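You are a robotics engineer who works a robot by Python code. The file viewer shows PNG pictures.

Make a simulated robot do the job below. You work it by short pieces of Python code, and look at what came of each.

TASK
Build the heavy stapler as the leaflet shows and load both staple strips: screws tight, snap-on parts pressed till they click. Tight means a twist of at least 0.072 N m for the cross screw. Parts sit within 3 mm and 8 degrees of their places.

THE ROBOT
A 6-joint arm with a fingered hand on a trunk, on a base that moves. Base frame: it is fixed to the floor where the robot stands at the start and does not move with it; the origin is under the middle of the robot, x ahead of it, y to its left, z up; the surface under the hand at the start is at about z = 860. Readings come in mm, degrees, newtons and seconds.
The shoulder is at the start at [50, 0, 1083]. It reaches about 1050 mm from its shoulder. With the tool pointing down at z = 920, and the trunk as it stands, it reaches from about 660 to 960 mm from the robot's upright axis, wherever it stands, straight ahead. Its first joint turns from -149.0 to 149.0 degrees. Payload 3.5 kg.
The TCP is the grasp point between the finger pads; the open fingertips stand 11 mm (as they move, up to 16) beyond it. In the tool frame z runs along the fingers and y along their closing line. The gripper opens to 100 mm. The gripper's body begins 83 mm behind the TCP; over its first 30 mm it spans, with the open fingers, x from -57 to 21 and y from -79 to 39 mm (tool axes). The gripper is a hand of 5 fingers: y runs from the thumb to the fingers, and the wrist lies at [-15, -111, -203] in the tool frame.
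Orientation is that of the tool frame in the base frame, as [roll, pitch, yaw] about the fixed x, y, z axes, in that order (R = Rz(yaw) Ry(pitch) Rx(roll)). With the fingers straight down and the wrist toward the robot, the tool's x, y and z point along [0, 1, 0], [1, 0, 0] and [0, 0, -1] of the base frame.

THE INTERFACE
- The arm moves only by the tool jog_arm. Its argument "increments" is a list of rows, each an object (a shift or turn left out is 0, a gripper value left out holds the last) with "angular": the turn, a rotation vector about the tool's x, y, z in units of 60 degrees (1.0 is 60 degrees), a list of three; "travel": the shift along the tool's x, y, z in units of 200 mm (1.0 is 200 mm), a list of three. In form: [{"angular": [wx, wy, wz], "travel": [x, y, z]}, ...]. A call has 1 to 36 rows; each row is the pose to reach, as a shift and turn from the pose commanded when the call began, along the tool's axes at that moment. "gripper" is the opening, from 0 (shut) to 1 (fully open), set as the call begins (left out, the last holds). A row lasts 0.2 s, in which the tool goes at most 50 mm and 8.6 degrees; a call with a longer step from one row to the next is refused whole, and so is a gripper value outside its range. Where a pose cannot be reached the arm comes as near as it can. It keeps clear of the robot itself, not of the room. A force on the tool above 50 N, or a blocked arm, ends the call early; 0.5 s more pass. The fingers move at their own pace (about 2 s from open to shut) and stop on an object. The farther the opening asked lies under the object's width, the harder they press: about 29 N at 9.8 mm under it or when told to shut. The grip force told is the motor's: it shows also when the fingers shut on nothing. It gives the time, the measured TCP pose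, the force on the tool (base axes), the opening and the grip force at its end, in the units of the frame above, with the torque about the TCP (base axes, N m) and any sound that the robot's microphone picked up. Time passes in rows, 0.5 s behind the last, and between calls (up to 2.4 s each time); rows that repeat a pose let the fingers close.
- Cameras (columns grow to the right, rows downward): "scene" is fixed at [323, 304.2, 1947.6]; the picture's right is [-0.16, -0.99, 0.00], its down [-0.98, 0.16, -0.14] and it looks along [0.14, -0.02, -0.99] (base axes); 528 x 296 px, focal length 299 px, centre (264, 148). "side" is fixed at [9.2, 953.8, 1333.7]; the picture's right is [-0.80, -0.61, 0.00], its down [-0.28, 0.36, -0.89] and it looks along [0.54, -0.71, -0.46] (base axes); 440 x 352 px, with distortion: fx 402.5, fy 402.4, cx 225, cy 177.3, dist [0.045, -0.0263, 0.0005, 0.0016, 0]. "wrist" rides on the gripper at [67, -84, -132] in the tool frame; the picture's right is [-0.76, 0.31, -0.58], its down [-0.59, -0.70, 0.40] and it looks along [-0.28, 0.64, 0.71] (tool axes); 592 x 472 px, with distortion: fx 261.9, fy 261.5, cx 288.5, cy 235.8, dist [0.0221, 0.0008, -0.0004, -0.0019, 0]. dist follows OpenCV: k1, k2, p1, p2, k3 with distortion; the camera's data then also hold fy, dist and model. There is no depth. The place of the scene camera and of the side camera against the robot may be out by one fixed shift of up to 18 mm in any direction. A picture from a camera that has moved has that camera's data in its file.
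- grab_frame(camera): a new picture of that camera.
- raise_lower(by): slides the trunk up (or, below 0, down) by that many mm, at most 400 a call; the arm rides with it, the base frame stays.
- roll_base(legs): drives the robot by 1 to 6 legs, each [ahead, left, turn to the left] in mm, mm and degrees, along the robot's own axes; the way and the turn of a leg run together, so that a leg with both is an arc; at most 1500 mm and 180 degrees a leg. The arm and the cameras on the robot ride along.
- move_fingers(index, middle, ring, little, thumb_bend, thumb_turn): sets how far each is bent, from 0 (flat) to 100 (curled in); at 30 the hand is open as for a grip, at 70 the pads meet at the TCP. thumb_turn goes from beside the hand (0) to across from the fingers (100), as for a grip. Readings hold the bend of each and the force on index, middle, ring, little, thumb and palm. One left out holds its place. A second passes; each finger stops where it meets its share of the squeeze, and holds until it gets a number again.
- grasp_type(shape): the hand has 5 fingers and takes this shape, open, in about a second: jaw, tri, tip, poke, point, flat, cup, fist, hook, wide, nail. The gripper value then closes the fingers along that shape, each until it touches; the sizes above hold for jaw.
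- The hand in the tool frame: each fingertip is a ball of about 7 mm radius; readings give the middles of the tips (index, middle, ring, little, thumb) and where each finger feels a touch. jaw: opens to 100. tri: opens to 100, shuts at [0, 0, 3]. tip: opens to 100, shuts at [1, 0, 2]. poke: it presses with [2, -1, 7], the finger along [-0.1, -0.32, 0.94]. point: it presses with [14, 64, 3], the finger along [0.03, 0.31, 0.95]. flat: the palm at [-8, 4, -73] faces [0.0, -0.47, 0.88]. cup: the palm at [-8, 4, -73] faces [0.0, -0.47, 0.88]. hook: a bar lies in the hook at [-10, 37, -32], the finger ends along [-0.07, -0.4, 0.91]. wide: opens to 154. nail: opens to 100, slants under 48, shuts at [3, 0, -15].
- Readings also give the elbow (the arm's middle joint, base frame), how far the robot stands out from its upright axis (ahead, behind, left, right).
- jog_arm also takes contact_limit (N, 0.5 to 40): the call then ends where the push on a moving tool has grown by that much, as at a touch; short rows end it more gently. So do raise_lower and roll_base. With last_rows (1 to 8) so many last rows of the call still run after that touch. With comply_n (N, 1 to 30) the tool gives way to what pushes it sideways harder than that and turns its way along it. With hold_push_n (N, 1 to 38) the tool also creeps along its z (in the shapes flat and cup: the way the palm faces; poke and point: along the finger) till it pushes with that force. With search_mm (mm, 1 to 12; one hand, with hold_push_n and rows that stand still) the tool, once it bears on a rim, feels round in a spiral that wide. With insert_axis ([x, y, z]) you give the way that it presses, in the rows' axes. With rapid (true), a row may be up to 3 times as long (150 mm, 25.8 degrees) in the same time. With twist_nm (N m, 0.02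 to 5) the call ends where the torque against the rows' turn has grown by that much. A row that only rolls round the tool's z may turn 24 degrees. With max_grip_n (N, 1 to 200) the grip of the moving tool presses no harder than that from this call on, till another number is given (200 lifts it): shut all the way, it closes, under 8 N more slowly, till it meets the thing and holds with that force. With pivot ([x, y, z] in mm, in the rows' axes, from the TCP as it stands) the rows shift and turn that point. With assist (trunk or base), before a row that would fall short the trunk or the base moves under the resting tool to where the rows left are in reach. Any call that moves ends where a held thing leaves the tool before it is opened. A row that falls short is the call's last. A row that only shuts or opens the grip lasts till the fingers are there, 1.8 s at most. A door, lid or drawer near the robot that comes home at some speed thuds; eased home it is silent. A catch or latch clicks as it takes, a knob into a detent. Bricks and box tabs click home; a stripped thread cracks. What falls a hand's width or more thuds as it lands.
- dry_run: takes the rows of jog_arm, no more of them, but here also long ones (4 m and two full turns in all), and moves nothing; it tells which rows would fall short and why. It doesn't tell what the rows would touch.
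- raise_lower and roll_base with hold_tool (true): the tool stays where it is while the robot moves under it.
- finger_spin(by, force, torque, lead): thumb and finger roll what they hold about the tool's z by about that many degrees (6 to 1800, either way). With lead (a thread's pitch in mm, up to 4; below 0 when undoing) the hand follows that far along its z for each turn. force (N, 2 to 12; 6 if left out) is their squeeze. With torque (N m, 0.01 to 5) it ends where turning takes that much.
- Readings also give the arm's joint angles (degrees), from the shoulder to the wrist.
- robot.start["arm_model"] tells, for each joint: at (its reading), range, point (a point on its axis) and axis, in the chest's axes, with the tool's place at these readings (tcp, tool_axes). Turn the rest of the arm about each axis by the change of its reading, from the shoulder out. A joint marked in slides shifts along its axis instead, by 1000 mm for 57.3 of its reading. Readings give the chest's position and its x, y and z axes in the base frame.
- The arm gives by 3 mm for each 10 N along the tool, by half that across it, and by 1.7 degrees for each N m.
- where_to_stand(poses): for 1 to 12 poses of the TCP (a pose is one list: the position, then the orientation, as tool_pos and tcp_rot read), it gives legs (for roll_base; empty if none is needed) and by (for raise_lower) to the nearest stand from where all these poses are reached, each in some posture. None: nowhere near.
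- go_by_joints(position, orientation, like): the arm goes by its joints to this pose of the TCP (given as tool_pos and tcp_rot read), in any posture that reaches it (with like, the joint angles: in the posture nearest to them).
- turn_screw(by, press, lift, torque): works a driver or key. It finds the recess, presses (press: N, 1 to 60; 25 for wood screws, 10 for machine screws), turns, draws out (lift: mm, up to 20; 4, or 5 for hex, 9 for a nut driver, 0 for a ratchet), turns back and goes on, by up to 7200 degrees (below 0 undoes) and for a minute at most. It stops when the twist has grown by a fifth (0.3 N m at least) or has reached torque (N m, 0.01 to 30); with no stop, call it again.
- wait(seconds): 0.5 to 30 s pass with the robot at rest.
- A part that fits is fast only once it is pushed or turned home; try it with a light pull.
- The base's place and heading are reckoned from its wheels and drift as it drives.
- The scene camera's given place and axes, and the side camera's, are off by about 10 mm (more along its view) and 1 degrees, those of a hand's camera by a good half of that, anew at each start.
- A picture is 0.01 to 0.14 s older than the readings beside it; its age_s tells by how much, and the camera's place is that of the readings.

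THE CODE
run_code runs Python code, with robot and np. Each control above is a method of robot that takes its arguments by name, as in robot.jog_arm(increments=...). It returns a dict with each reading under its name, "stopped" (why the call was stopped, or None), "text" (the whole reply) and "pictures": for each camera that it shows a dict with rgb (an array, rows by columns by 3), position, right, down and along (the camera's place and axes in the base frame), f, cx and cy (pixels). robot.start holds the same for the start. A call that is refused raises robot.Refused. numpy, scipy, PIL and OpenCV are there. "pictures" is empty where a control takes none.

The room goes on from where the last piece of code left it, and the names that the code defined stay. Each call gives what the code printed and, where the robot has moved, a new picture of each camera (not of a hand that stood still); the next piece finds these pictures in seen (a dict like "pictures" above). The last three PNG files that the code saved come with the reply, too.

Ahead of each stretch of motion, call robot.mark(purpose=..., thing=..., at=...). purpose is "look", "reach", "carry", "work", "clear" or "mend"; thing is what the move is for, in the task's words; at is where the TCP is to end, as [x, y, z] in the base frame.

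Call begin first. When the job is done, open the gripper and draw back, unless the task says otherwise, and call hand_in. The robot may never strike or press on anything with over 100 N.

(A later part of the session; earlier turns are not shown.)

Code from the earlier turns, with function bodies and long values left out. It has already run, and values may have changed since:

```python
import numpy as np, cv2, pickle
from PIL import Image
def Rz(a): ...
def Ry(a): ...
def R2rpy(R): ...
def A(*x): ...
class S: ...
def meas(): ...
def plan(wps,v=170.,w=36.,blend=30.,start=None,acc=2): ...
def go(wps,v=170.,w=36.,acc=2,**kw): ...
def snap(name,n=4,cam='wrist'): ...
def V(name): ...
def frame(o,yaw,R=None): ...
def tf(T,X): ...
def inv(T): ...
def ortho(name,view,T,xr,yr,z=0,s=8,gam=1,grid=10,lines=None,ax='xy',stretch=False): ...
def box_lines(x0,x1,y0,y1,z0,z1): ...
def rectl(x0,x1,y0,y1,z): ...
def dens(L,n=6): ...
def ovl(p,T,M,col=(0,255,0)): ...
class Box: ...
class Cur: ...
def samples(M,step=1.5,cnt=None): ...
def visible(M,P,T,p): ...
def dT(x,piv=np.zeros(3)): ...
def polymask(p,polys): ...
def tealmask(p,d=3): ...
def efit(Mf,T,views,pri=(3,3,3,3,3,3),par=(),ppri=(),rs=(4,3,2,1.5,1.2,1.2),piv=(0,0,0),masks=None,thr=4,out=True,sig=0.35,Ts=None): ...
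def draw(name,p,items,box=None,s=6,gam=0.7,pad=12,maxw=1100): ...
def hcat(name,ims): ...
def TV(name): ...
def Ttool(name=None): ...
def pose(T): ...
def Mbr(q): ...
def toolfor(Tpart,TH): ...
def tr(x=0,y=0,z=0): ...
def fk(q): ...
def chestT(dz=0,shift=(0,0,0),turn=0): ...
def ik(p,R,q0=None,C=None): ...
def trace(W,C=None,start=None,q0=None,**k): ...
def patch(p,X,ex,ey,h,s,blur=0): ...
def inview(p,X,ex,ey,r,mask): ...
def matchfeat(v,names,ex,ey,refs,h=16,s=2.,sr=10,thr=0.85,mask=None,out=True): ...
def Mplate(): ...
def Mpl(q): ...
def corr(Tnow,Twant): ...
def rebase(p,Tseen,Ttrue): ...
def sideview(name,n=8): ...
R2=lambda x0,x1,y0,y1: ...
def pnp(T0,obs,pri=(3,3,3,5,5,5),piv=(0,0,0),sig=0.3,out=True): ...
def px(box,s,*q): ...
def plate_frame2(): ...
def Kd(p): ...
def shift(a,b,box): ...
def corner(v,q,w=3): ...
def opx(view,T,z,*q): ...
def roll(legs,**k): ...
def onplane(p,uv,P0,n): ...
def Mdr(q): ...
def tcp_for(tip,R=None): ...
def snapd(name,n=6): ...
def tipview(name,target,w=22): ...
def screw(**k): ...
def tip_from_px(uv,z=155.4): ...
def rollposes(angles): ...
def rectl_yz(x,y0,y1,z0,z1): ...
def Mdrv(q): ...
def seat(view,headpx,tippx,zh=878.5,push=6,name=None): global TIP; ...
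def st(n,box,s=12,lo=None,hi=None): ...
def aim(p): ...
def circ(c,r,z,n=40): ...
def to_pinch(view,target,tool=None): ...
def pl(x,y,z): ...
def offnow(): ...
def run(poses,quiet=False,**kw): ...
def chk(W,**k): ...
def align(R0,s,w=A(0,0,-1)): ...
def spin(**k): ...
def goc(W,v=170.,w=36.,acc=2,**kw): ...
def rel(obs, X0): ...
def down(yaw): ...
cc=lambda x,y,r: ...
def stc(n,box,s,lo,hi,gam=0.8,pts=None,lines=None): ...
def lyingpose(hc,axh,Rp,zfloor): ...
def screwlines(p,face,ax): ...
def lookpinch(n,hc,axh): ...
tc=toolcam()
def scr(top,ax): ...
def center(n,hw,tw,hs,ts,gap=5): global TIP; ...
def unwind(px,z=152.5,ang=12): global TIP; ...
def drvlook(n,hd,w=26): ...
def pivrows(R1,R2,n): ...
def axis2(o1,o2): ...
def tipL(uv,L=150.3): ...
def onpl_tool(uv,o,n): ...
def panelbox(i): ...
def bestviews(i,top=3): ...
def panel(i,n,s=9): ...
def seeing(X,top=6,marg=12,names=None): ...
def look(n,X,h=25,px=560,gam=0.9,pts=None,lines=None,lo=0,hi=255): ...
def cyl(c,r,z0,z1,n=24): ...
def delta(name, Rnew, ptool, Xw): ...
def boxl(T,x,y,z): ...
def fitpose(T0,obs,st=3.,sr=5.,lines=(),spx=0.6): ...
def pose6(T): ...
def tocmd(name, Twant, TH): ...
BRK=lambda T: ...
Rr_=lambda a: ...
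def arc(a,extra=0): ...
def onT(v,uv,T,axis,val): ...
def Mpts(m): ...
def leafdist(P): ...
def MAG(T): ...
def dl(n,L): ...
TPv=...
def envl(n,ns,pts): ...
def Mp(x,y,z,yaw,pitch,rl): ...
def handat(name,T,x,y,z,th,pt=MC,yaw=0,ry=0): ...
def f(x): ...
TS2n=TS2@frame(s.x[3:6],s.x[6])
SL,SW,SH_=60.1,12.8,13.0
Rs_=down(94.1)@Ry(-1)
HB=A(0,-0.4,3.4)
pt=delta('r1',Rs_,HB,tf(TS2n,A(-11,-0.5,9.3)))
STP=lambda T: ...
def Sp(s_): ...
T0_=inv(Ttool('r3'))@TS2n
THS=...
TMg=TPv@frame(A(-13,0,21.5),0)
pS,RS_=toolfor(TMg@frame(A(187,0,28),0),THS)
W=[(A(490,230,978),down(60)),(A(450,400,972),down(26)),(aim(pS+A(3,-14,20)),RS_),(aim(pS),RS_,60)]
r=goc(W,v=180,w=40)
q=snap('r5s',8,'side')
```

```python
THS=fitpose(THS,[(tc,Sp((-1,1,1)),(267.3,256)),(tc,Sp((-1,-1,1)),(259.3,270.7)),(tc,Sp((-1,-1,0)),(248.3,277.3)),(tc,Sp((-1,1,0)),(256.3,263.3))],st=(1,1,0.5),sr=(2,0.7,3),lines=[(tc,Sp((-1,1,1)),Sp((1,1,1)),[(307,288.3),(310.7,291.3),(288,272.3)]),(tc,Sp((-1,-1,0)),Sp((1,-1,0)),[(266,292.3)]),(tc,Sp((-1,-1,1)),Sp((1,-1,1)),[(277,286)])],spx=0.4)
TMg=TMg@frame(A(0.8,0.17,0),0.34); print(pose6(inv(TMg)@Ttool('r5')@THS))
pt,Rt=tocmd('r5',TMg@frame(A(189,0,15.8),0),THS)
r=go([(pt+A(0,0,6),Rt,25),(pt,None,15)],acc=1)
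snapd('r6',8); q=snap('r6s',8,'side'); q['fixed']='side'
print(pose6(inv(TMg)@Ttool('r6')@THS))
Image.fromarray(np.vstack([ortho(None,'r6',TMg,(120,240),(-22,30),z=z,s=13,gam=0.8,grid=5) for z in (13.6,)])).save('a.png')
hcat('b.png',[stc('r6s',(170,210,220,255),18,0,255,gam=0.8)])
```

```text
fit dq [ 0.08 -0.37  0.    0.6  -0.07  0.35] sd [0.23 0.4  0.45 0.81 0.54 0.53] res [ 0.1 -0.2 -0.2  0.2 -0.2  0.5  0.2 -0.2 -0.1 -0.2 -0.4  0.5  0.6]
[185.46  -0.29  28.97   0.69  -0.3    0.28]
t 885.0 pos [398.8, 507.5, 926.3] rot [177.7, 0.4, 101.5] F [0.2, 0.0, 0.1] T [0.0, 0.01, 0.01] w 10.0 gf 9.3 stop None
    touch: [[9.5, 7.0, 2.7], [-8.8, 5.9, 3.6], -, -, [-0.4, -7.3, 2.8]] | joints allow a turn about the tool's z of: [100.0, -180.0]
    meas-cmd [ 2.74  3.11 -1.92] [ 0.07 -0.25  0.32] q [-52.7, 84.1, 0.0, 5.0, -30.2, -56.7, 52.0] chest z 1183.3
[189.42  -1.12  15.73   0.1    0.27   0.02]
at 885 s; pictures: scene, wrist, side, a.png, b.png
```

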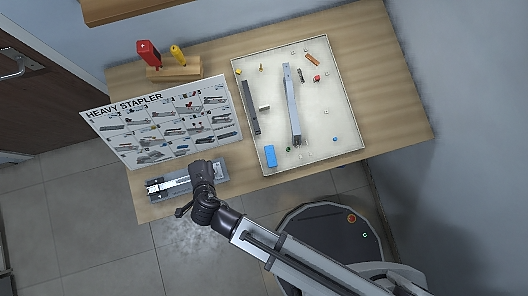

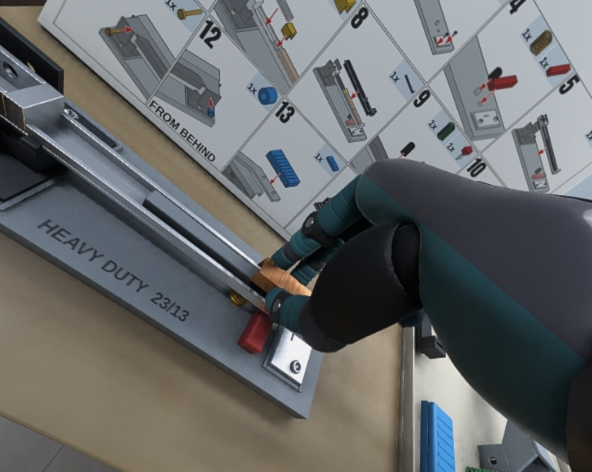

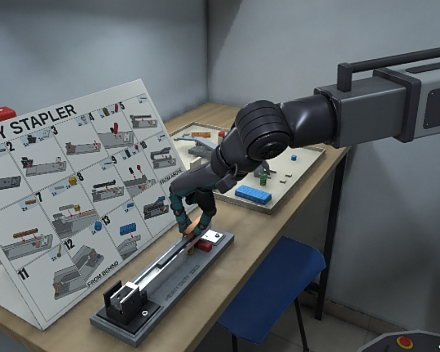

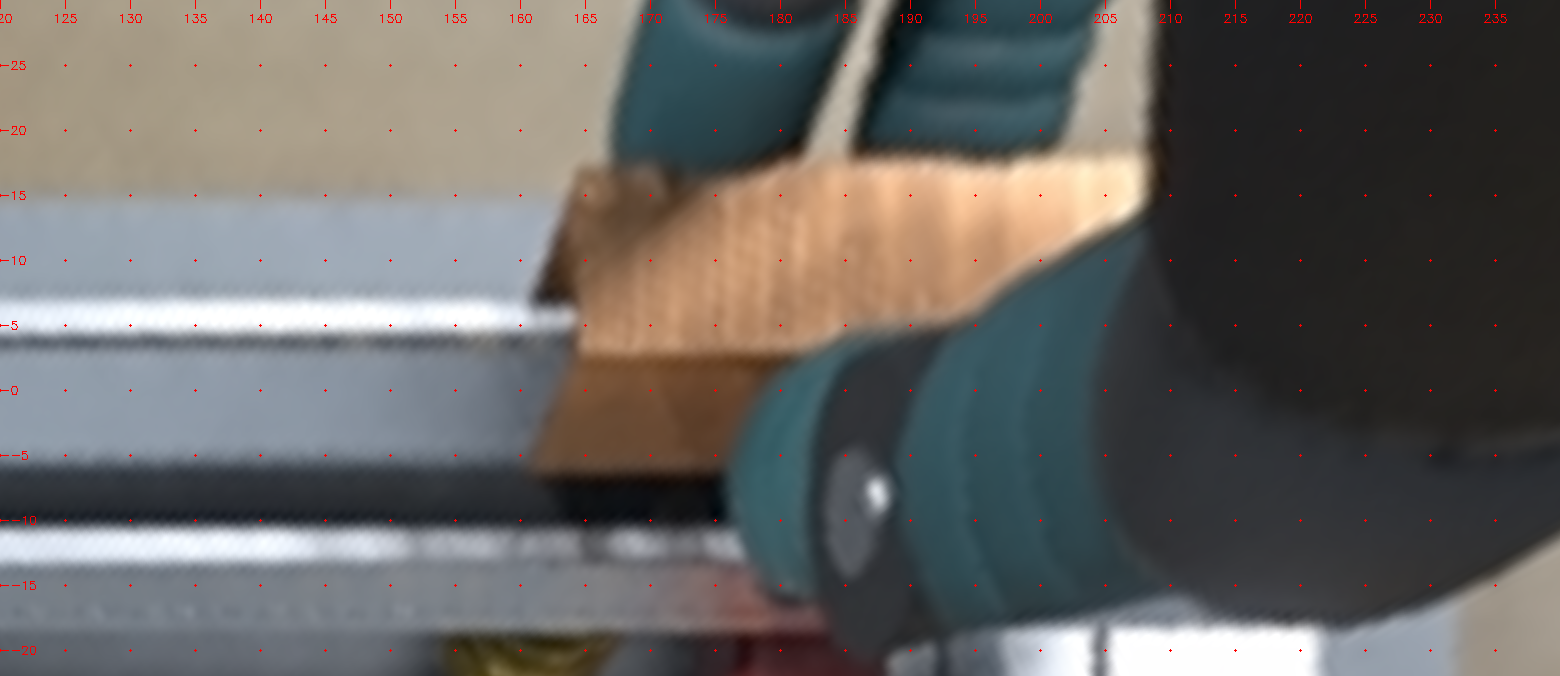

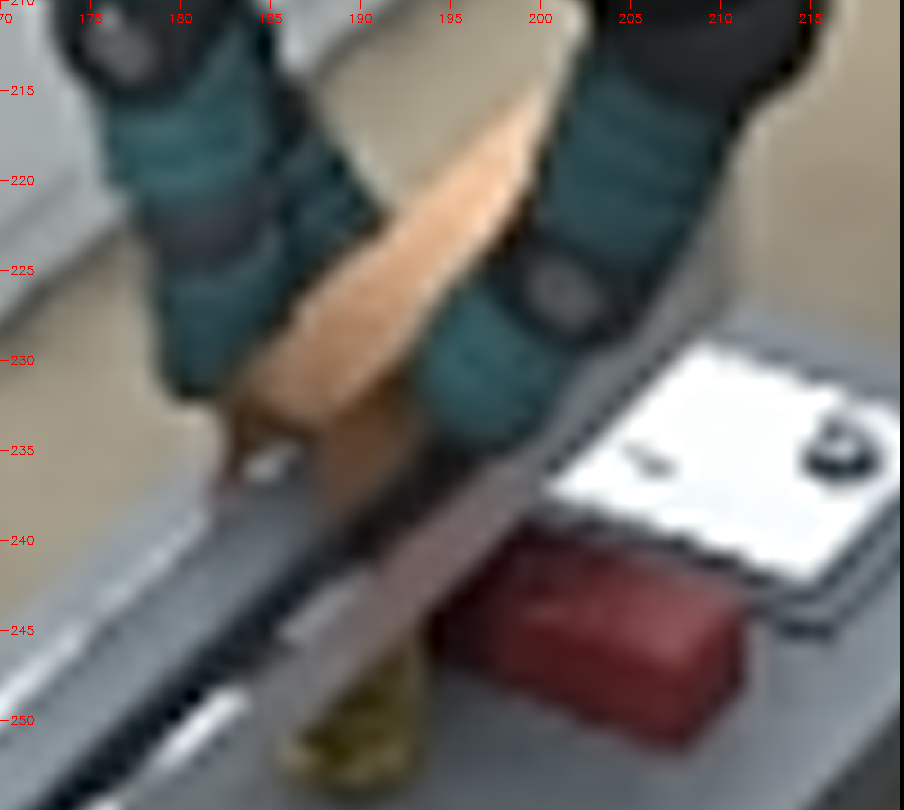

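```python
z0=meas()[0][2]; piv=S.cp.copy(); Rn=Rz(-0.3)@S.cR; p0=S.cp+TMg[:3,1]*0.15
r=run([(p0-A(0,0,k),Rn) for k in np.arange(1.2,11,1.2)],contact_limit=1.6); print(r['fingertips'],r['finger forces'],z0-meas()[0][2])
snapd('r7',6); q=snap('r7s',8,'side'); q['fixed']='side'
print(pose6(inv(TMg)@Ttool('r7')@THS))
Image.fromarray(np.vstack([ortho(None,'r7',TMg,(120,240),(-22,30),z=z,s=13,gam=0.8,grid=5) for z in (13.6,)])).save('a.png')
hcat('b.png',[stc('r7s',(170,210,220,255),18,0,255,gam=0.8)])
```

```text
t 887.2 pos [399.1, 506.8, 917.2] rot [177.7, 0.4, 100.9] F [0.1, 0.7, 1.2] T [0.01, 0.05, 0.01] w 9.8 gf 9.0 stop stopped in row 9: the force on the tool changed by as much as was asked; the commanded pose now lies on the row's line, as far along as the tool got
    touch: [[8.8, 7.3, 3.1], [-9.3, 6.2, 3.1], -, -, [-1.2, -6.6, 2.9]] | joints allow a turn about the tool's z of: [100.0, -180.0] | stopped in row 9: the force on the tool changed by as much as was asked; the commanded pose now lies on the row's line, as far along as the tool got
    meas-cmd [ 2.7  2.5 -3. ] [ 0.07 -0.25  0.02] q [-52.8, 83.3, 0.0, 5.1, -30.8, -56.3, 53.0] chest z 1183.3
[[9.4, 11.9, 3.7], [-8.5, 11.1, 2.5], [-23.2, -18.8, -55.2], [-32.2, -16.8, -63.3], [0.6, -12.6, 2.2]] [3.4, 4.2, 0.0, 0.0, 8.4, 0.0] 9.099999999999909
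[190.    -0.88   7.06   0.15   0.19  -0.51]
at 887 s; pictures: scene, wrist, side, a.png, b.png
```

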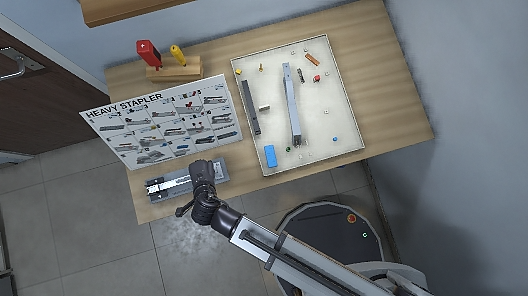

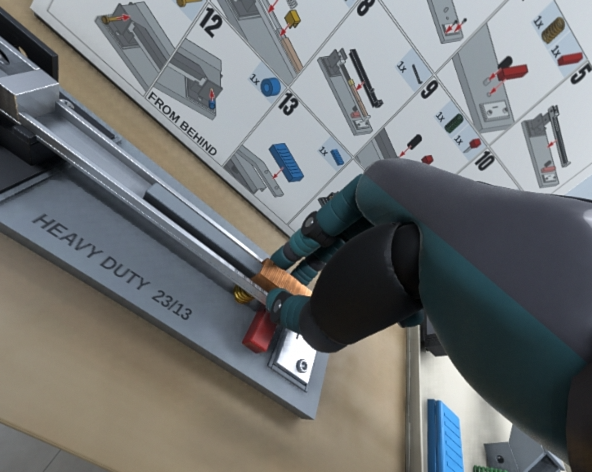

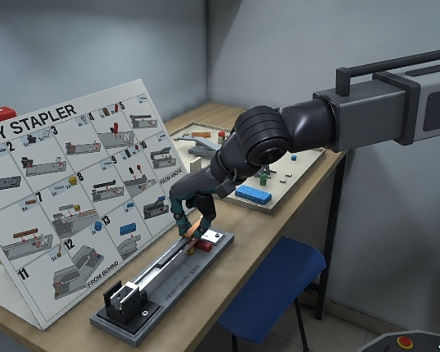

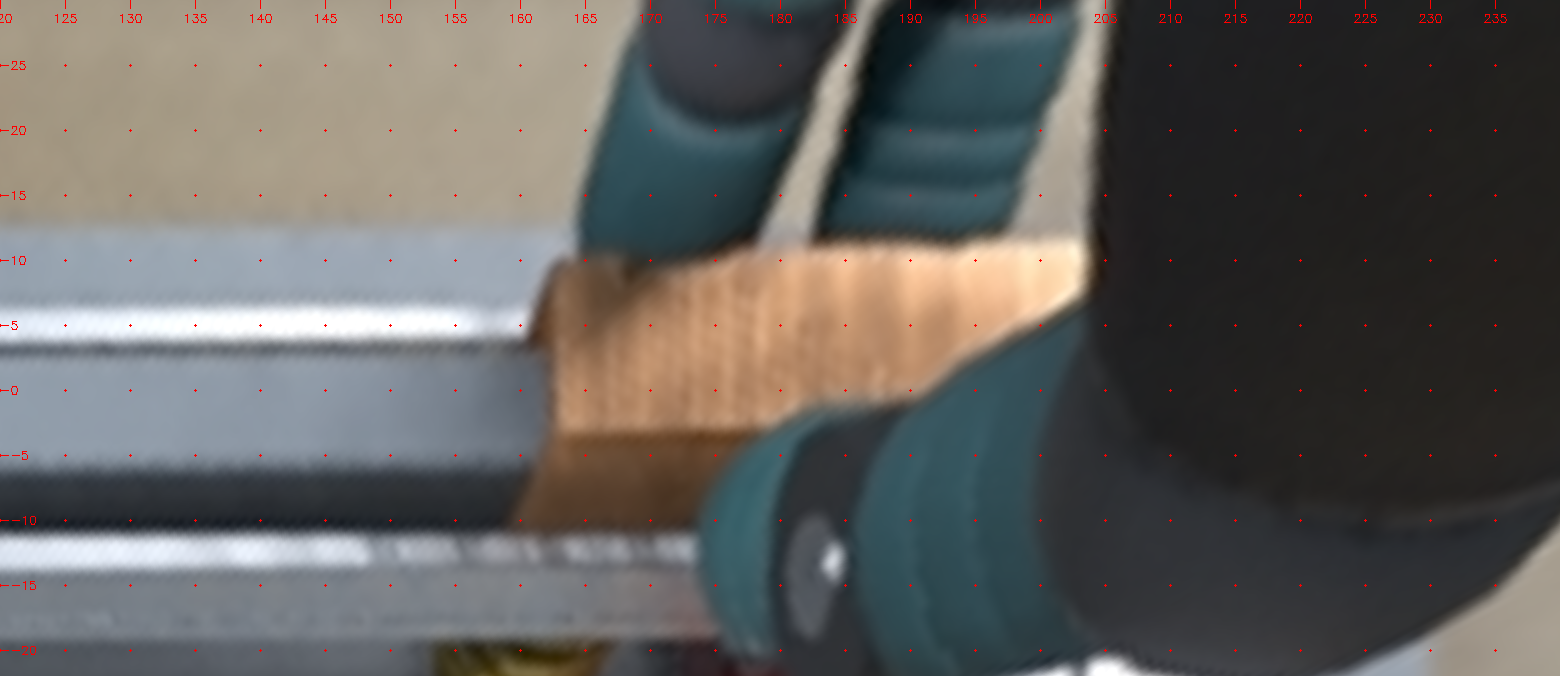

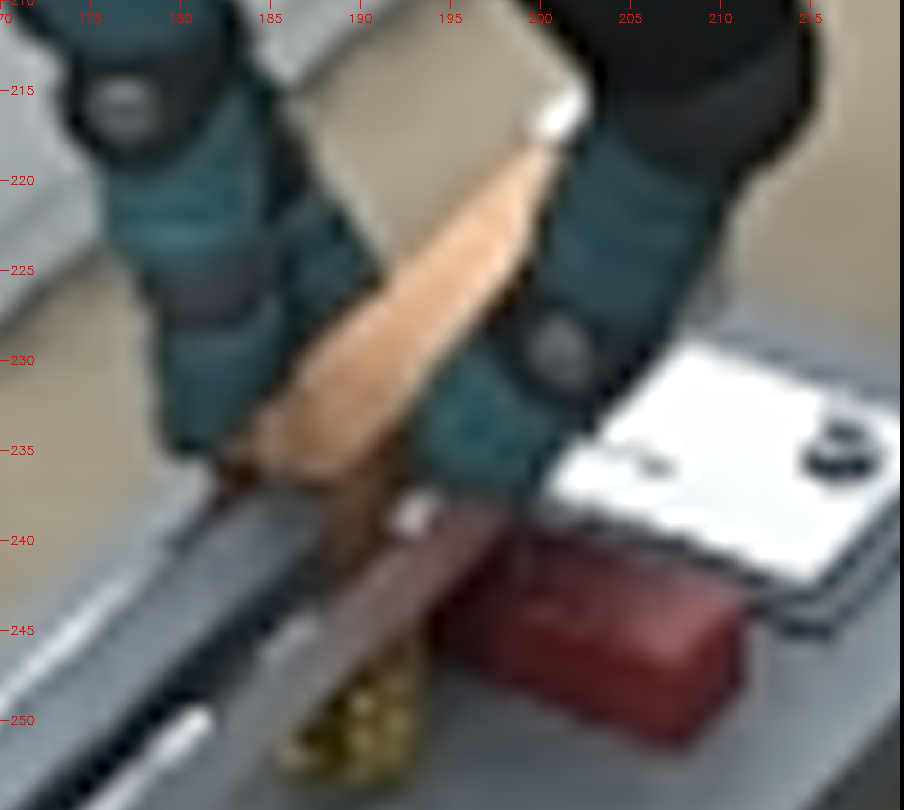

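```python
eXm=TMg[:3,0]
r=run([(S.cp+A(0,0,1.0),S.cR),(S.cp+A(0,0,1.0)+eXm*1.2,S.cR),(S.cp+A(0,0,1.0)+eXm*2.2,S.cR)])
robot.mark(purpose='clear',thing='staple strip',at=[402,495,955])
r=run([(S.cp,S.cR)]*2,gripper=0.24); print(r['finger forces'])
r=go([(S.cp+A(0,0,20),None,70),(S.cp+A(8,-40,50),down(5),130)],acc=1)
snapd('r8',6); q=snap('r8s',8,'side'); q['fixed']='side'
Image.fromarray(np.vstack([ortho(None,'r8',TMg,(60,250),(-25,25),z=z,s=9,gam=0.8,grid=5) for z in (16,)])).save('a.png')
hcat('b.png',[stc('r8s',(170,210,220,255),18,0,255,gam=0.8)])
TS1=frame(A(768,47.4,865.8),43.5)
a=seeing(A(768,47,872),6); print(a); hcat('c.png',[look(n,A(768,47,872),45,px=600,lines=STP(TS1)) for n in ('p1','p4')])
```

```text
t 888.4 pos [400.3, 505.5, 919.1] rot [177.7, 0.4, 100.9] F [-0.3, 0.0, 0.3] T [0.02, -0.03, -0.02] w 9.3 gf 9.1 stop None
    touch: [[9.1, 5.9, 2.8], [-9.1, 6.4, 3.2], -, -, [-1.5, -7.1, 3.4]] | joints allow a turn about the tool's z of: [100.0, -180.0]
    meas-cmd [ 3.59  3.38 -2.09] [ 0.07 -0.25  0.02] q [-52.6, 83.4, 0.0, 5.0, -30.7, -56.3, 52.8] chest z 1183.3
t 890.1 pos [400.3, 505.5, 919.2] rot [177.7, 0.4, 100.9] F [-0.1, -0.2, -0.5] T [0.02, -0.01, 0.01] w 24.4 gf 0.0 stop None
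    mean force: [-0.11, -0.23, -0.13] | joints allow a turn about the tool's z of: [100.0, -180.0]
    meas-cmd [ 3.59  3.38 -1.99] [ 0.07 -0.25  0.02] q [-52.6, 83.4, 0.0, 5.0, -30.7, -56.3, 52.8] chest z 1183.3
[0.1, 0.0, 0.0, 0.1, 0.0, 0.1]
t 891.5 pos [407.0, 464.7, 970.1] rot [-179.7, 0.0, 95.1] F [0.6, 0.5, 0.3] T [0.01, 0.0, 0.03] w 24.4 gf 0.1 stop None
    joints allow a turn about the tool's z of: [90.0, -170.0]
    meas-cmd [ 2.29  2.58 -1.09] [-0.03  0.3   0.1 ] q [-49.7, 88.9, 0.0, 4.0, -27.9, -63.8, 51.7] chest z 1183.3
[(117, 'p2', [0.13, -0.35, -0.93]), (118, 'p3', [0.12, -0.35, -0.93]), (142, 'p1', [0.1, -0.24, -0.97]), (156, 'g2', [0.26, -0.65, -0.71]), (156, 'g3', [0.26, -0.64, -0.72]), (156, 'g4', [0.26, -0.64, -0.72])]
at 892 s; pictures: scene, wrist, side, a.png, b.png, c.png
```

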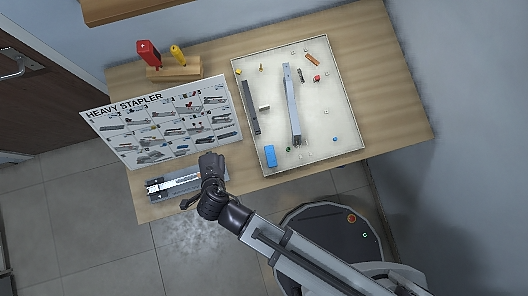

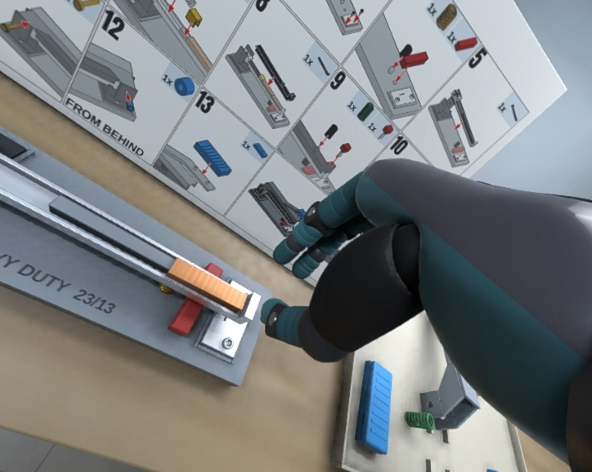

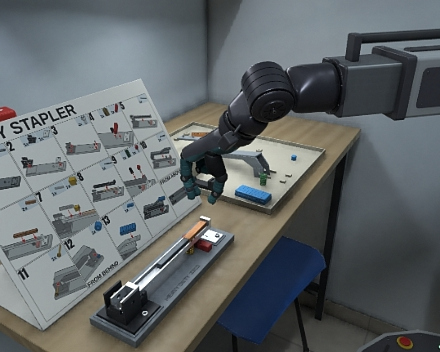

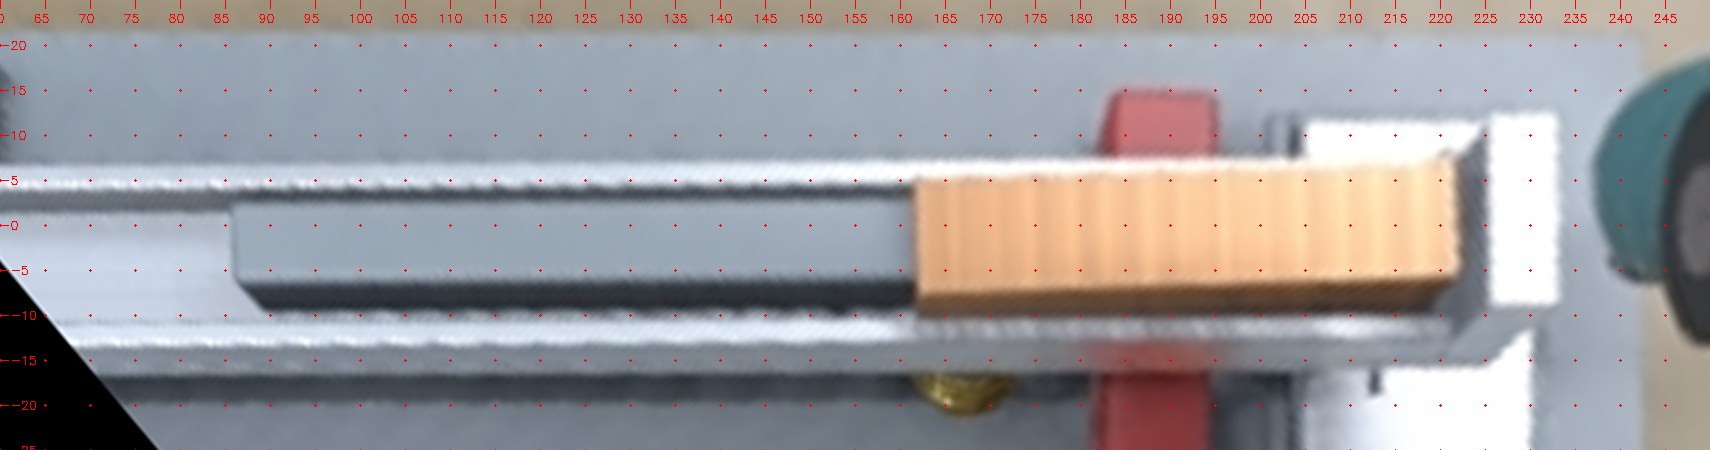

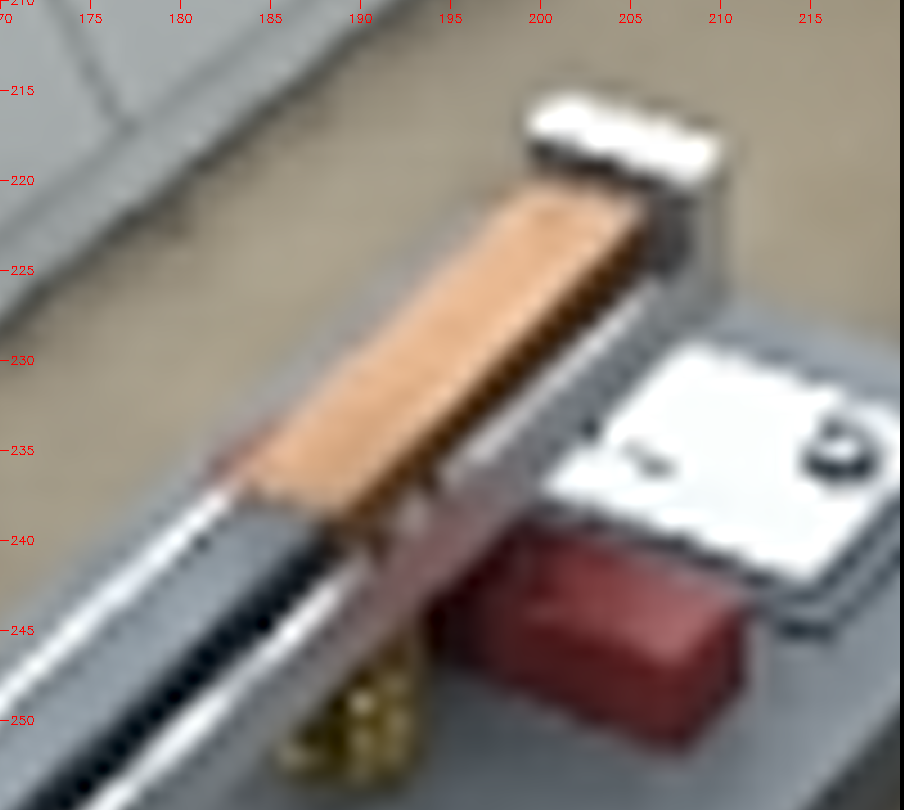

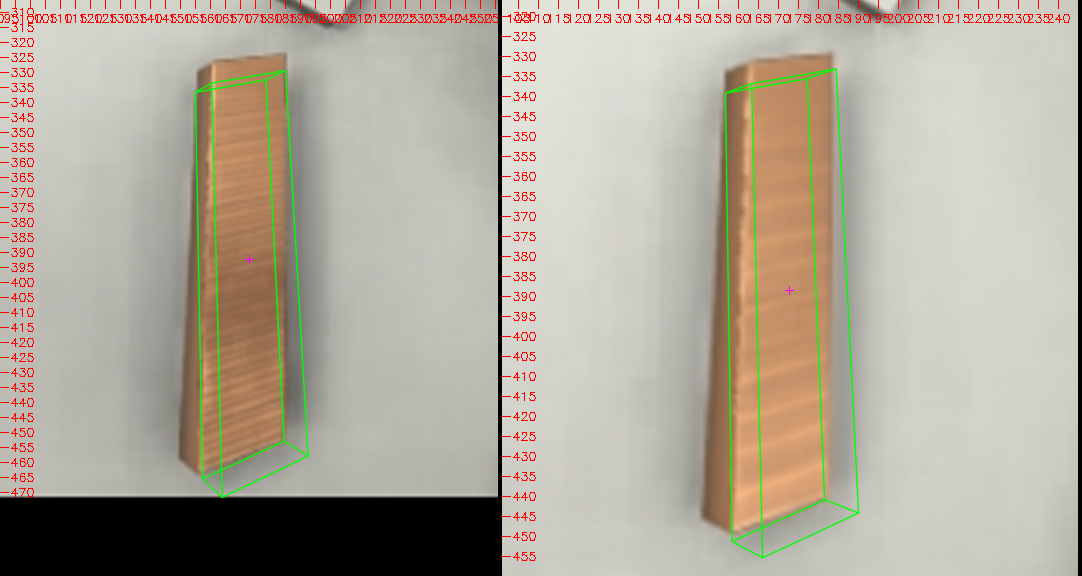

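```python
TS1=fitpose(TS1,[(V('p4'),Sp((1,1,1)),(161.8,331)),(V('p4'),Sp((1,-1,1)),(184.3,329.3)),(V('p4'),Sp((-1,-1,1)),(183,441)),(V('p4'),Sp((-1,1,1)),(158.7,449)),(V('p1'),Sp((1,1,1)),(160,326)),(V('p1'),Sp((1,-1,1)),(185,323.5)),(V('p1'),Sp((-1,-1,1)),(184.5,453)),(V('p1'),Sp((-1,1,1)),(156.5,464))],st=(4,4,2),sr=(0.2,0.2,5)); print(pose6(TS1))
yw=pose6(TS1)[5]-90; Rs_=down(yw)@Ry(-1); OFF=A(3,2.3,-4.5)
robot.mark(purpose='reach',thing='staple strip',at=tf(TS1,A(-7,0,12)).tolist())
W=[(A(500,330,972),down(-5)),(A(690,110,972),down(yw+8)),(aim(tf(TS1,A(-7,0,50))),Rs_,110)]
trace(W,q0=np.array(S.last['joint angles'])); print(min(leafdist(np.array([p_+R_@A(*o) for o in((0,40,0),(20,55,-70),(67,-84,-132),(-55,50,-70))])).min() for p_,R_ in plan(W)))
r=goc(W,v=190); print(r['fingertips'])
snapd('r9',8)
hcat('a.png',[look('r9',tf(TS1,A(0,0,6)),45,px=1100,lines=STP(TS1))])
```

```text
fit dq [ 3.39  1.51 -0.94 -0.01 -0.   -3.22] sd [0.13 0.19 0.56 0.2  0.2  0.21] res [ 1.1 -0.4 -0.4 -0.8  0.4 -1.   0.2  0.3  0.1  0.7 -0.5  0.7  0.3 -0.1 -1.   0.4]
[769.42  50.83 864.86  -0.01  -0.    40.28]
n 21 min [-49.   85.3   0.    3.2 -33.7 -68.8  47.1] max [ -7.7  89.2   0.   15.1 -26.1 -61.8  65.4] end [ -7.7  85.3   0.   15.1 -33.7 -67.9  65.4] bad []
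34.06304741200781
t 895.8 pos [765.8, 48.7, 917.5] rot [-179.9, 1.0, 40.6] F [-0.1, 0.2, -1.0] T [-0.01, 0.0, 0.0] w 24.4 gf 0.0 stop None
    joints allow a turn about the tool's z of: [30.0, -120.0]
    meas-cmd [ 5.93  4.89 -1.86] [0.08 0.06 0.32] q [-8.0, 85.1, 0.0, 15.4, -33.7, -67.8, 65.5] chest z 1182.8
[[7.7, 19.3, 4.9], [-9.2, 19.3, 4.9], [-23.6, -15.6, -40.8], [-32.5, -16.2, -49.2], [0.0, -20.2, 2.8]]
at 896 s; pictures: scene, wrist, side, a.png
```

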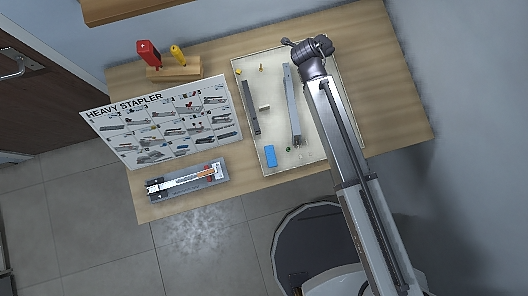

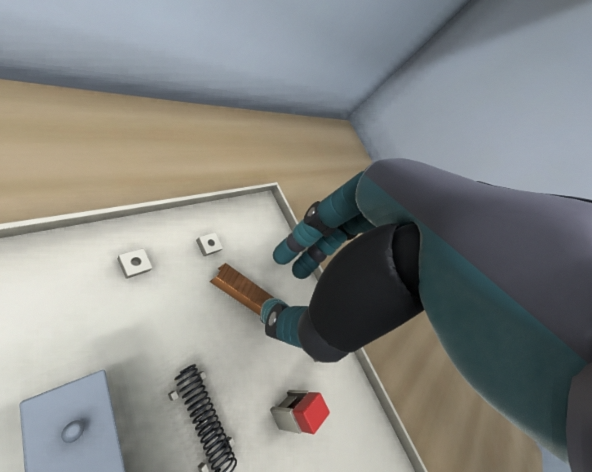

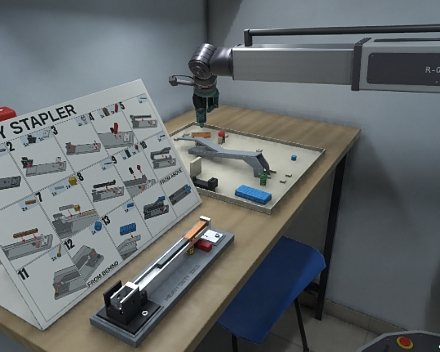

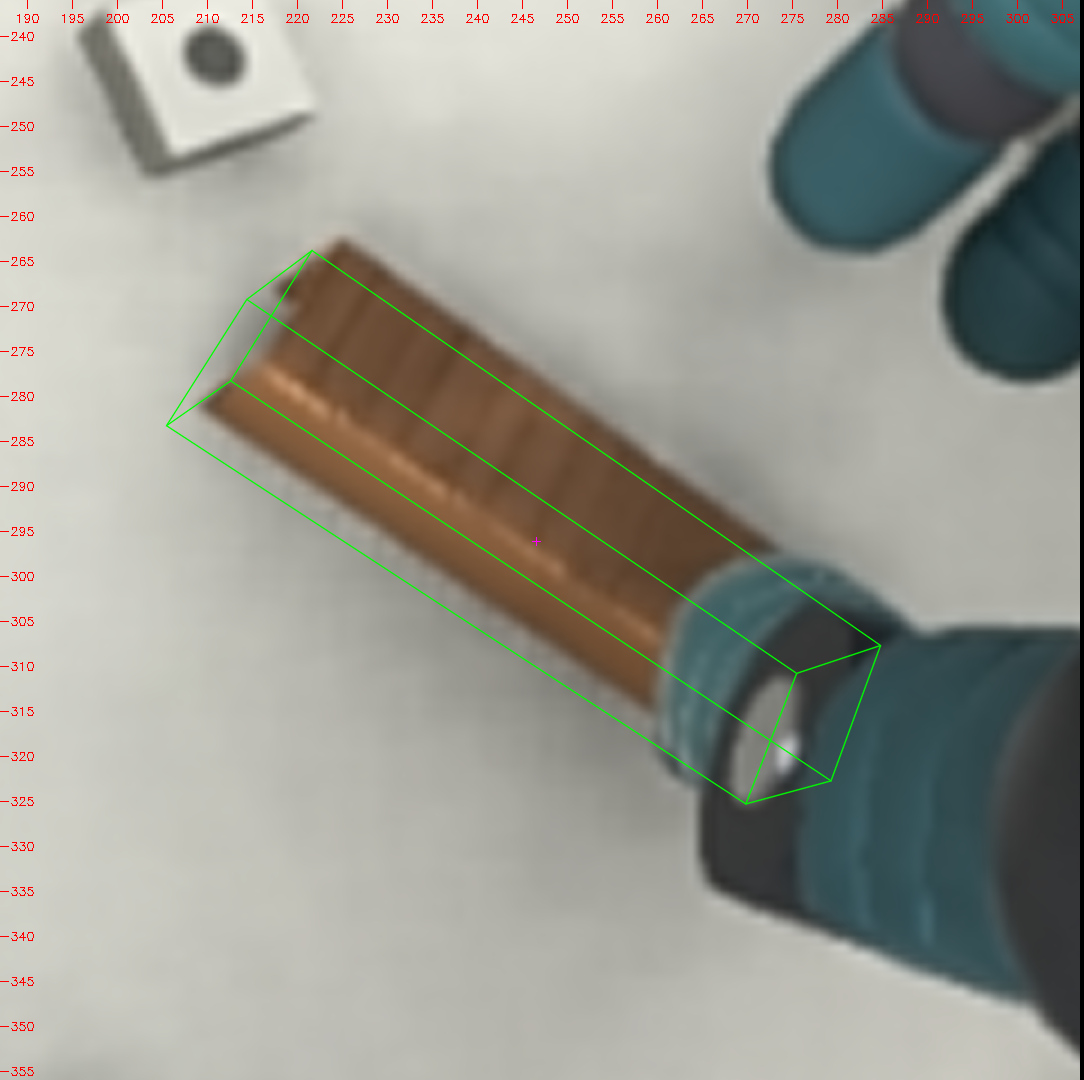

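```python
v=V('r9')
TS1n=fitpose(TS1@frame(A(0,0,1.8),0),[(v,Sp((1,-1,1)),(225,262)),(v,Sp((1,1,1)),(216,276.5)),(v,Sp((1,1,0)),(208.7,281.2)),(v,Sp((1,-1,0)),(217.5,267.8))],st=(3,3,1.0),sr=(0.2,0.2,2),lines=[(v,Sp((1,-1,1)),Sp((-1,-1,1)),[(273,296.8)]),(v,Sp((1,1,0)),Sp((-1,1,0)),[(259.5,315.3)])]); print(pose6(TS1n))
Rs_=down(pose6(TS1n)[5]-90)@Ry(-1)
pt=delta('r9',Rs_,HB,tf(TS1n,A(-7,0,8.8)))
r=go([(pt+A(0,0,12),Rs_,70)],acc=1)
r=go([(pt,None,25)],acc=1,contact_limit=2)
snapd('r10',3); print(tf(inv(TS1n)@Ttool('r10'),np.array(r['fingertips']))[[0,1,4]])
hcat('a.png',[look('r10',tf(TS1n,A(3,0,6)),40,px=900,lines=STP(TS1n))])
```

```text
fit dq [-1.   -1.31 -0.03 -0.   -0.01 -0.61] sd [0.28 0.54 0.96 0.2  0.2  0.52] res [-0.   0.1 -0.1 -0.1 -0.1  0.2  0.1 -0.2  0.3 -0.3]
[769.51  49.19 866.62  -0.01  -0.01  39.67]
t 896.9 pos [763.5, 44.0, 890.5] rot [-180.0, 1.1, 40.0] F [-0.1, -0.2, 0.7] T [0.0, 0.0, 0.02] w 24.4 gf 0.0 stop None
    joints allow a turn about the tool's z of: [30.0, -120.0]
    meas-cmd [ 5.89  4.55 -2.39] [-0.06  0.08  0.33] q [-7.7, 83.1, 0.0, 15.4, -34.3, -66.2, 67.0] chest z 1182.8
t 898.3 pos [761.9, 42.6, 877.3] rot [180.0, 1.0, 40.1] F [0.3, -0.2, 0.6] T [0.01, 0.05, 0.0] w 24.4 gf 0.2 stop None
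    joints allow a turn about the tool's z of: [30.0, -120.0]
    meas-cmd [ 4.29  3.15 -3.59] [-0.   -0.    0.43] q [-7.7, 82.1, 0.0, 15.5, -34.6, -65.5, 67.5] chest z 1182.8
[[ -0.94 -20.01   5.67]
 [-17.84 -20.12   5.98]
 [ -8.86  19.44   7.94]]
at 898 s; pictures: scene, wrist, side, a.png
```

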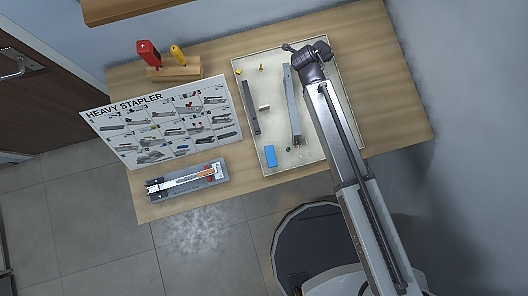

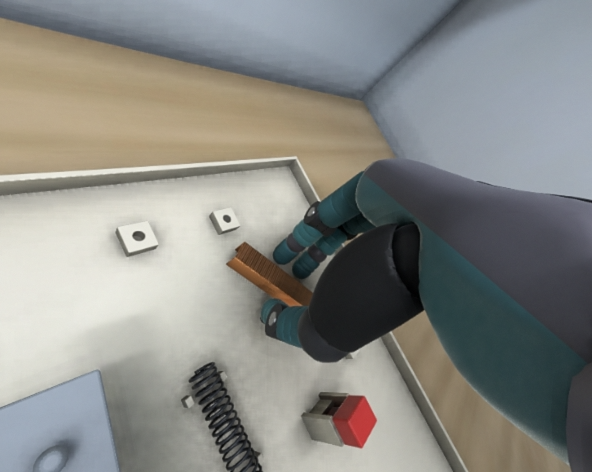

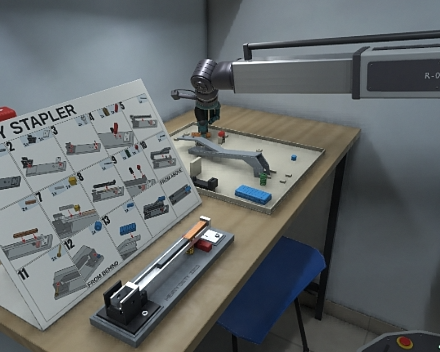

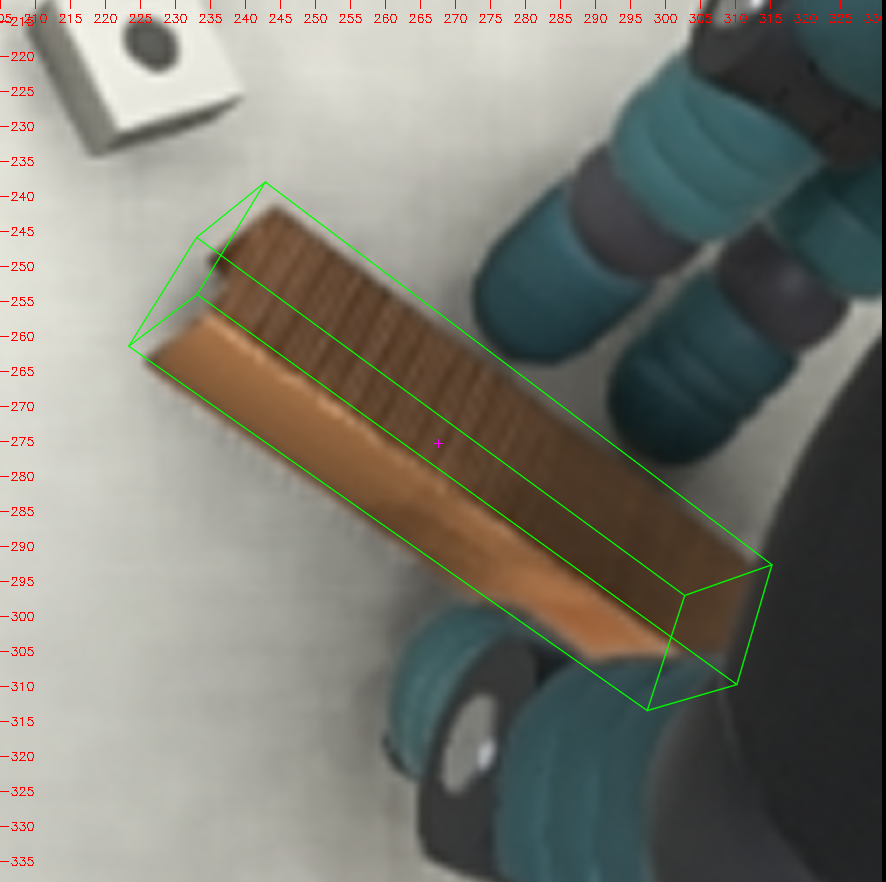

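```python
r=run([(S.cp,S.cR)]*6,gripper=0,max_grip_n=9); print(r['fingertips'],r['finger forces'])
snapd('r11',3)
robot.mark(purpose='carry',thing='staple strip',at=[392,546,917])
r=go([(S.cp+A(0,0,16),None,40),(S.cp+A(-8,6,72),None,110)],acc=1); print(r['fingertips'],r['finger forces'])
snapd('r12',6)
hcat('a.png',[stc('r11',(220,232,320,312),8,0,255,gam=0.8),stc('r12',(220,232,320,312),8,0,255,gam=0.8)])
```

```text
t 900.6 pos [761.9, 42.6, 877.4] rot [180.0, 1.0, 40.0] F [-0.6, 0.3, 0.7] T [0.01, 0.01, -0.01] w 8.3 gf 9.1 stop None
    mean force: [-0.06, 0.13, 0.13] | touch: [[8.8, 5.8, 1.8], [-9.3, 5.2, 4.6], -, -, [-0.9, -7.8, 2.8]] | joints allow a turn about the tool's z of: [30.0, -120.0]
    meas-cmd [ 4.29  3.15 -3.49] [-0.   -0.    0.33] q [-7.7, 82.2, 0.0, 15.5, -34.6, -65.5, 67.5] chest z 1182.8
[[8.5, 11.5, 3.2], [-8.9, 9.7, 3.9], [-23.2, -20.3, -51.8], [-31.2, -18.2, -62.0], [0.4, -12.8, 3.3]] [4.1, 4.8, 0.0, 0.1, 9.0, 0.0]
t 902.5 pos [754.7, 48.7, 949.3] rot [180.0, 1.0, 40.0] F [-0.8, -0.8, -0.1] T [0.02, 0.02, 0.0] w 8.3 gf 9.0 stop None
    touch: [[7.6, 6.6, 2.8], [-9.1, 4.3, 4.1], -, -, [-0.8, -7.3, 3.0]] | joints allow a turn about the tool's z of: [40.0, -130.0]
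    meas-cmd [ 5.09  3.25 -3.59] [-0.   -0.    0.33] q [-8.2, 87.6, 0.0, 14.7, -33.4, -70.3, 64.6] chest z 1182.8
[[8.5, 11.5, 3.2], [-8.9, 9.7, 3.9], [-23.0, -19.9, -53.8], [-31.9, -16.7, -62.8], [0.4, -12.8, 3.3]] [4.1, 4.7, 0.1, 0.1, 8.7, 0.0]
at 902 s; pictures: scene, wrist, side, a.png
```

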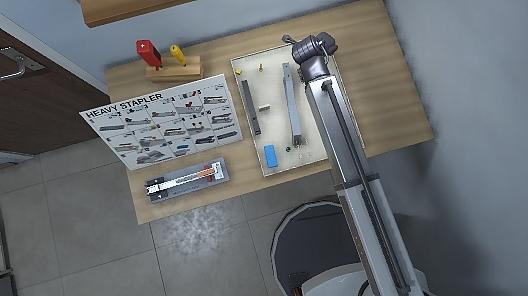

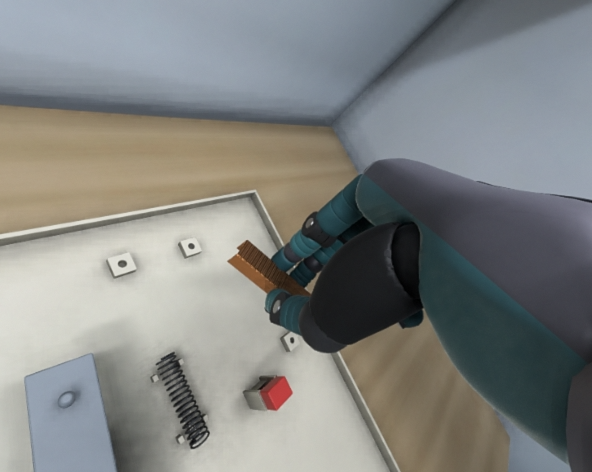

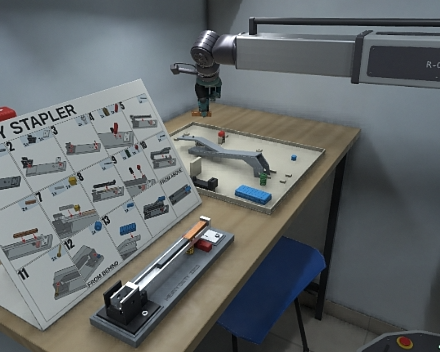

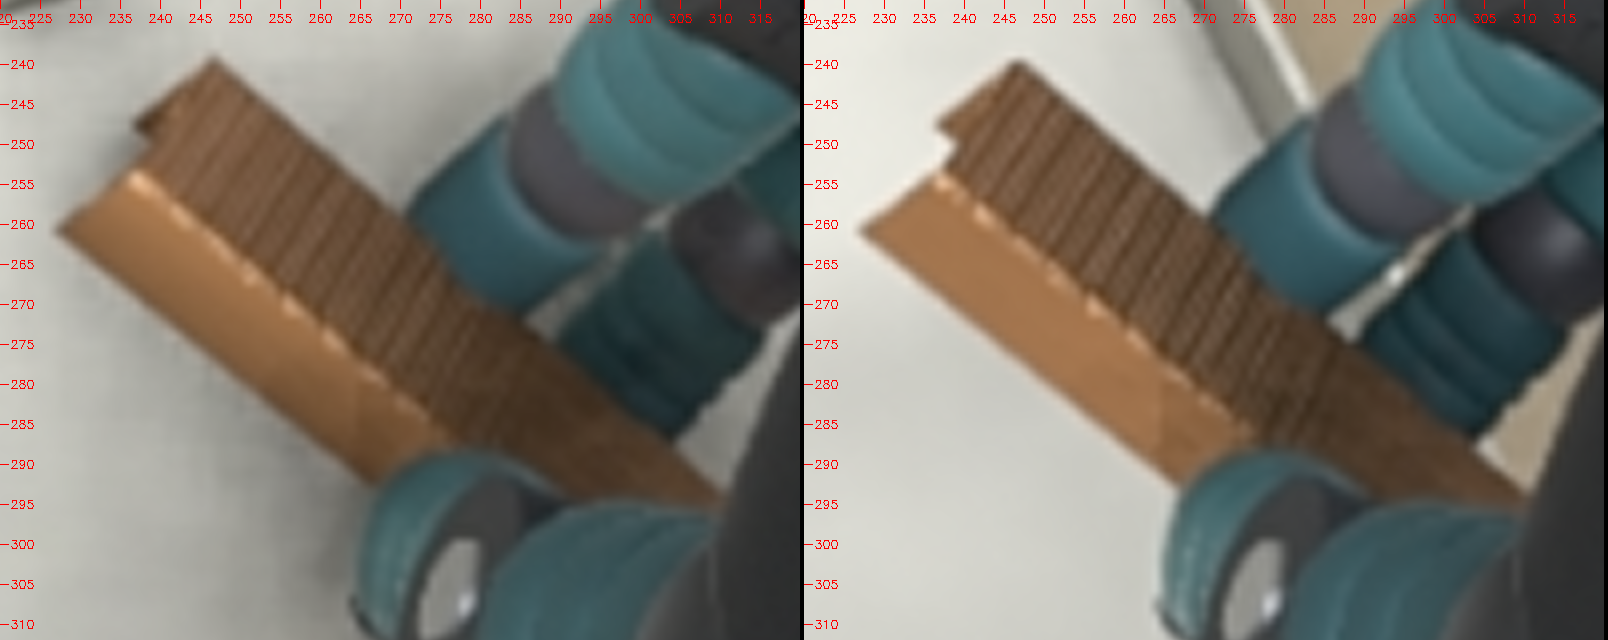

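```python
T0_=np.eye(4); T0_[:3,:3]=np.diag([-1.,1,-1]); T0_[:3,3]=A(7.5,0,12.5); T0_=T0_@frame(A(0,0,0),-6,Rz(-6)@Ry(-1))
THS=fitpose(T0_,[(tc,Sp((-1,1,1)),(246.7,239)),(tc,Sp((-1,-1,1)),(236.7,254)),(tc,Sp((-1,-1,0)),(226.3,260.7)),(tc,Sp((-1,1,0)),(236,247.7))],st=(3,0.7,1),sr=(3,1,5),lines=[(tc,Sp((-1,1,1)),Sp((1,1,1)),[(270,259),(306,289.7),(310,293.5)]),(tc,Sp((-1,-1,0)),Sp((1,-1,0)),[(266.5,293)]),(tc,Sp((-1,-1,1)),Sp((1,-1,1)),[(274,286.5)])],spx=0.4); print(THS.round(3))
HP_=[A(*o) for o in((0,40,0),(20,55,-70),(67,-84,-132),(-55,50,-70),(-15,-111,-203))]
def leafmin(W,**k): return np.min([leafdist(np.array([p_+R_@o for o in HP_])) for p_,R_ in plan(W,**k)],0).round()
pS,RS_=toolfor(TMg@frame(A(127,-0.3,27),0),THS); print(pS,R2rpy(RS_)); OFF=A(3,3,-2.2)
W=[(A(680,115,975),down(-22)),(A(515,285,978),down(12)),(A(425,450,970),down(13)),(aim(pS+A(2,-12,18)),RS_),(aim(pS),RS_,60)]
trace(W,q0=np.array(S.last['joint angles']),w=40); print(leafmin(W))
r=goc(W,v=180,w=40); print(r['fingertips'],r['finger forces'])
snapd('r13',8); q=snap('r13s',8,'side'); q['fixed']='side'
ortho('a.png','r13',TMg,(20,250),(-30,45),z=13.6,s=7,gam=0.8)
hcat('b.png',[stc('r13',(220,232,320,312),11,0,255,gam=0.8,lines=dl('r13',STP(Ttool('r13')@THS)))])
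```

```text
fit dq [ 1.   -0.3  -0.42 -0.58  1.69  1.31] sd [0.19 0.46 0.67 0.85 0.65 0.5 ] res [-0.2  0.3 -0.7 -0.2  0.   0.6  0.8 -0.6 -0.2 -0.2  0.1 -0.5  1. ]
[[-1.   -0.08 -0.01  6.53]
 [-0.08  1.    0.01 -0.4 ]
 [ 0.01  0.01 -1.   12.91]
 [ 0.    0.    0.    1.  ]]
[395.63 552.92 937.85] [179.88   0.46 102.77]
n 23 min [-55.3  86.2   0.    2.1 -32.9 -69.7  20. ] max [ -8.3  89.8   0.   13.9 -11.8 -54.4  63. ] end [-55.3  86.2   0.    6.9 -28.4 -60.6  51.1] bad []
[ 37.  54. 134.  76. 236.]
t 907.1 pos [393.8, 552.5, 936.9] rot [179.8, 0.5, 102.9] F [-0.8, -0.4, -0.5] T [0.01, -0.02, 0.03] w 7.5 gf 8.8 stop None
    touch: [[9.0, 5.6, 3.1], [-8.0, 4.6, 4.3], -, -, [-0.7, -7.5, 3.2]] | joints allow a turn about the tool's z of: [90.0, -170.0]
    meas-cmd [ 2.37  2.78 -3.15] [-0.03 -0.09  0.13] q [-55.0, 85.9, 0.0, 7.0, -28.3, -59.9, 50.8] chest z 1184.2
[[9.3, 11.0, 2.5], [-8.9, 9.7, 3.9], [-23.5, -19.0, -55.0], [-31.9, -16.7, -62.8], [0.4, -12.8, 3.3]] [3.0, 5.1, 0.0, 0.0, 8.0, 0.0]
at 907 s; pictures: scene, wrist, side, a.png, b.png
```

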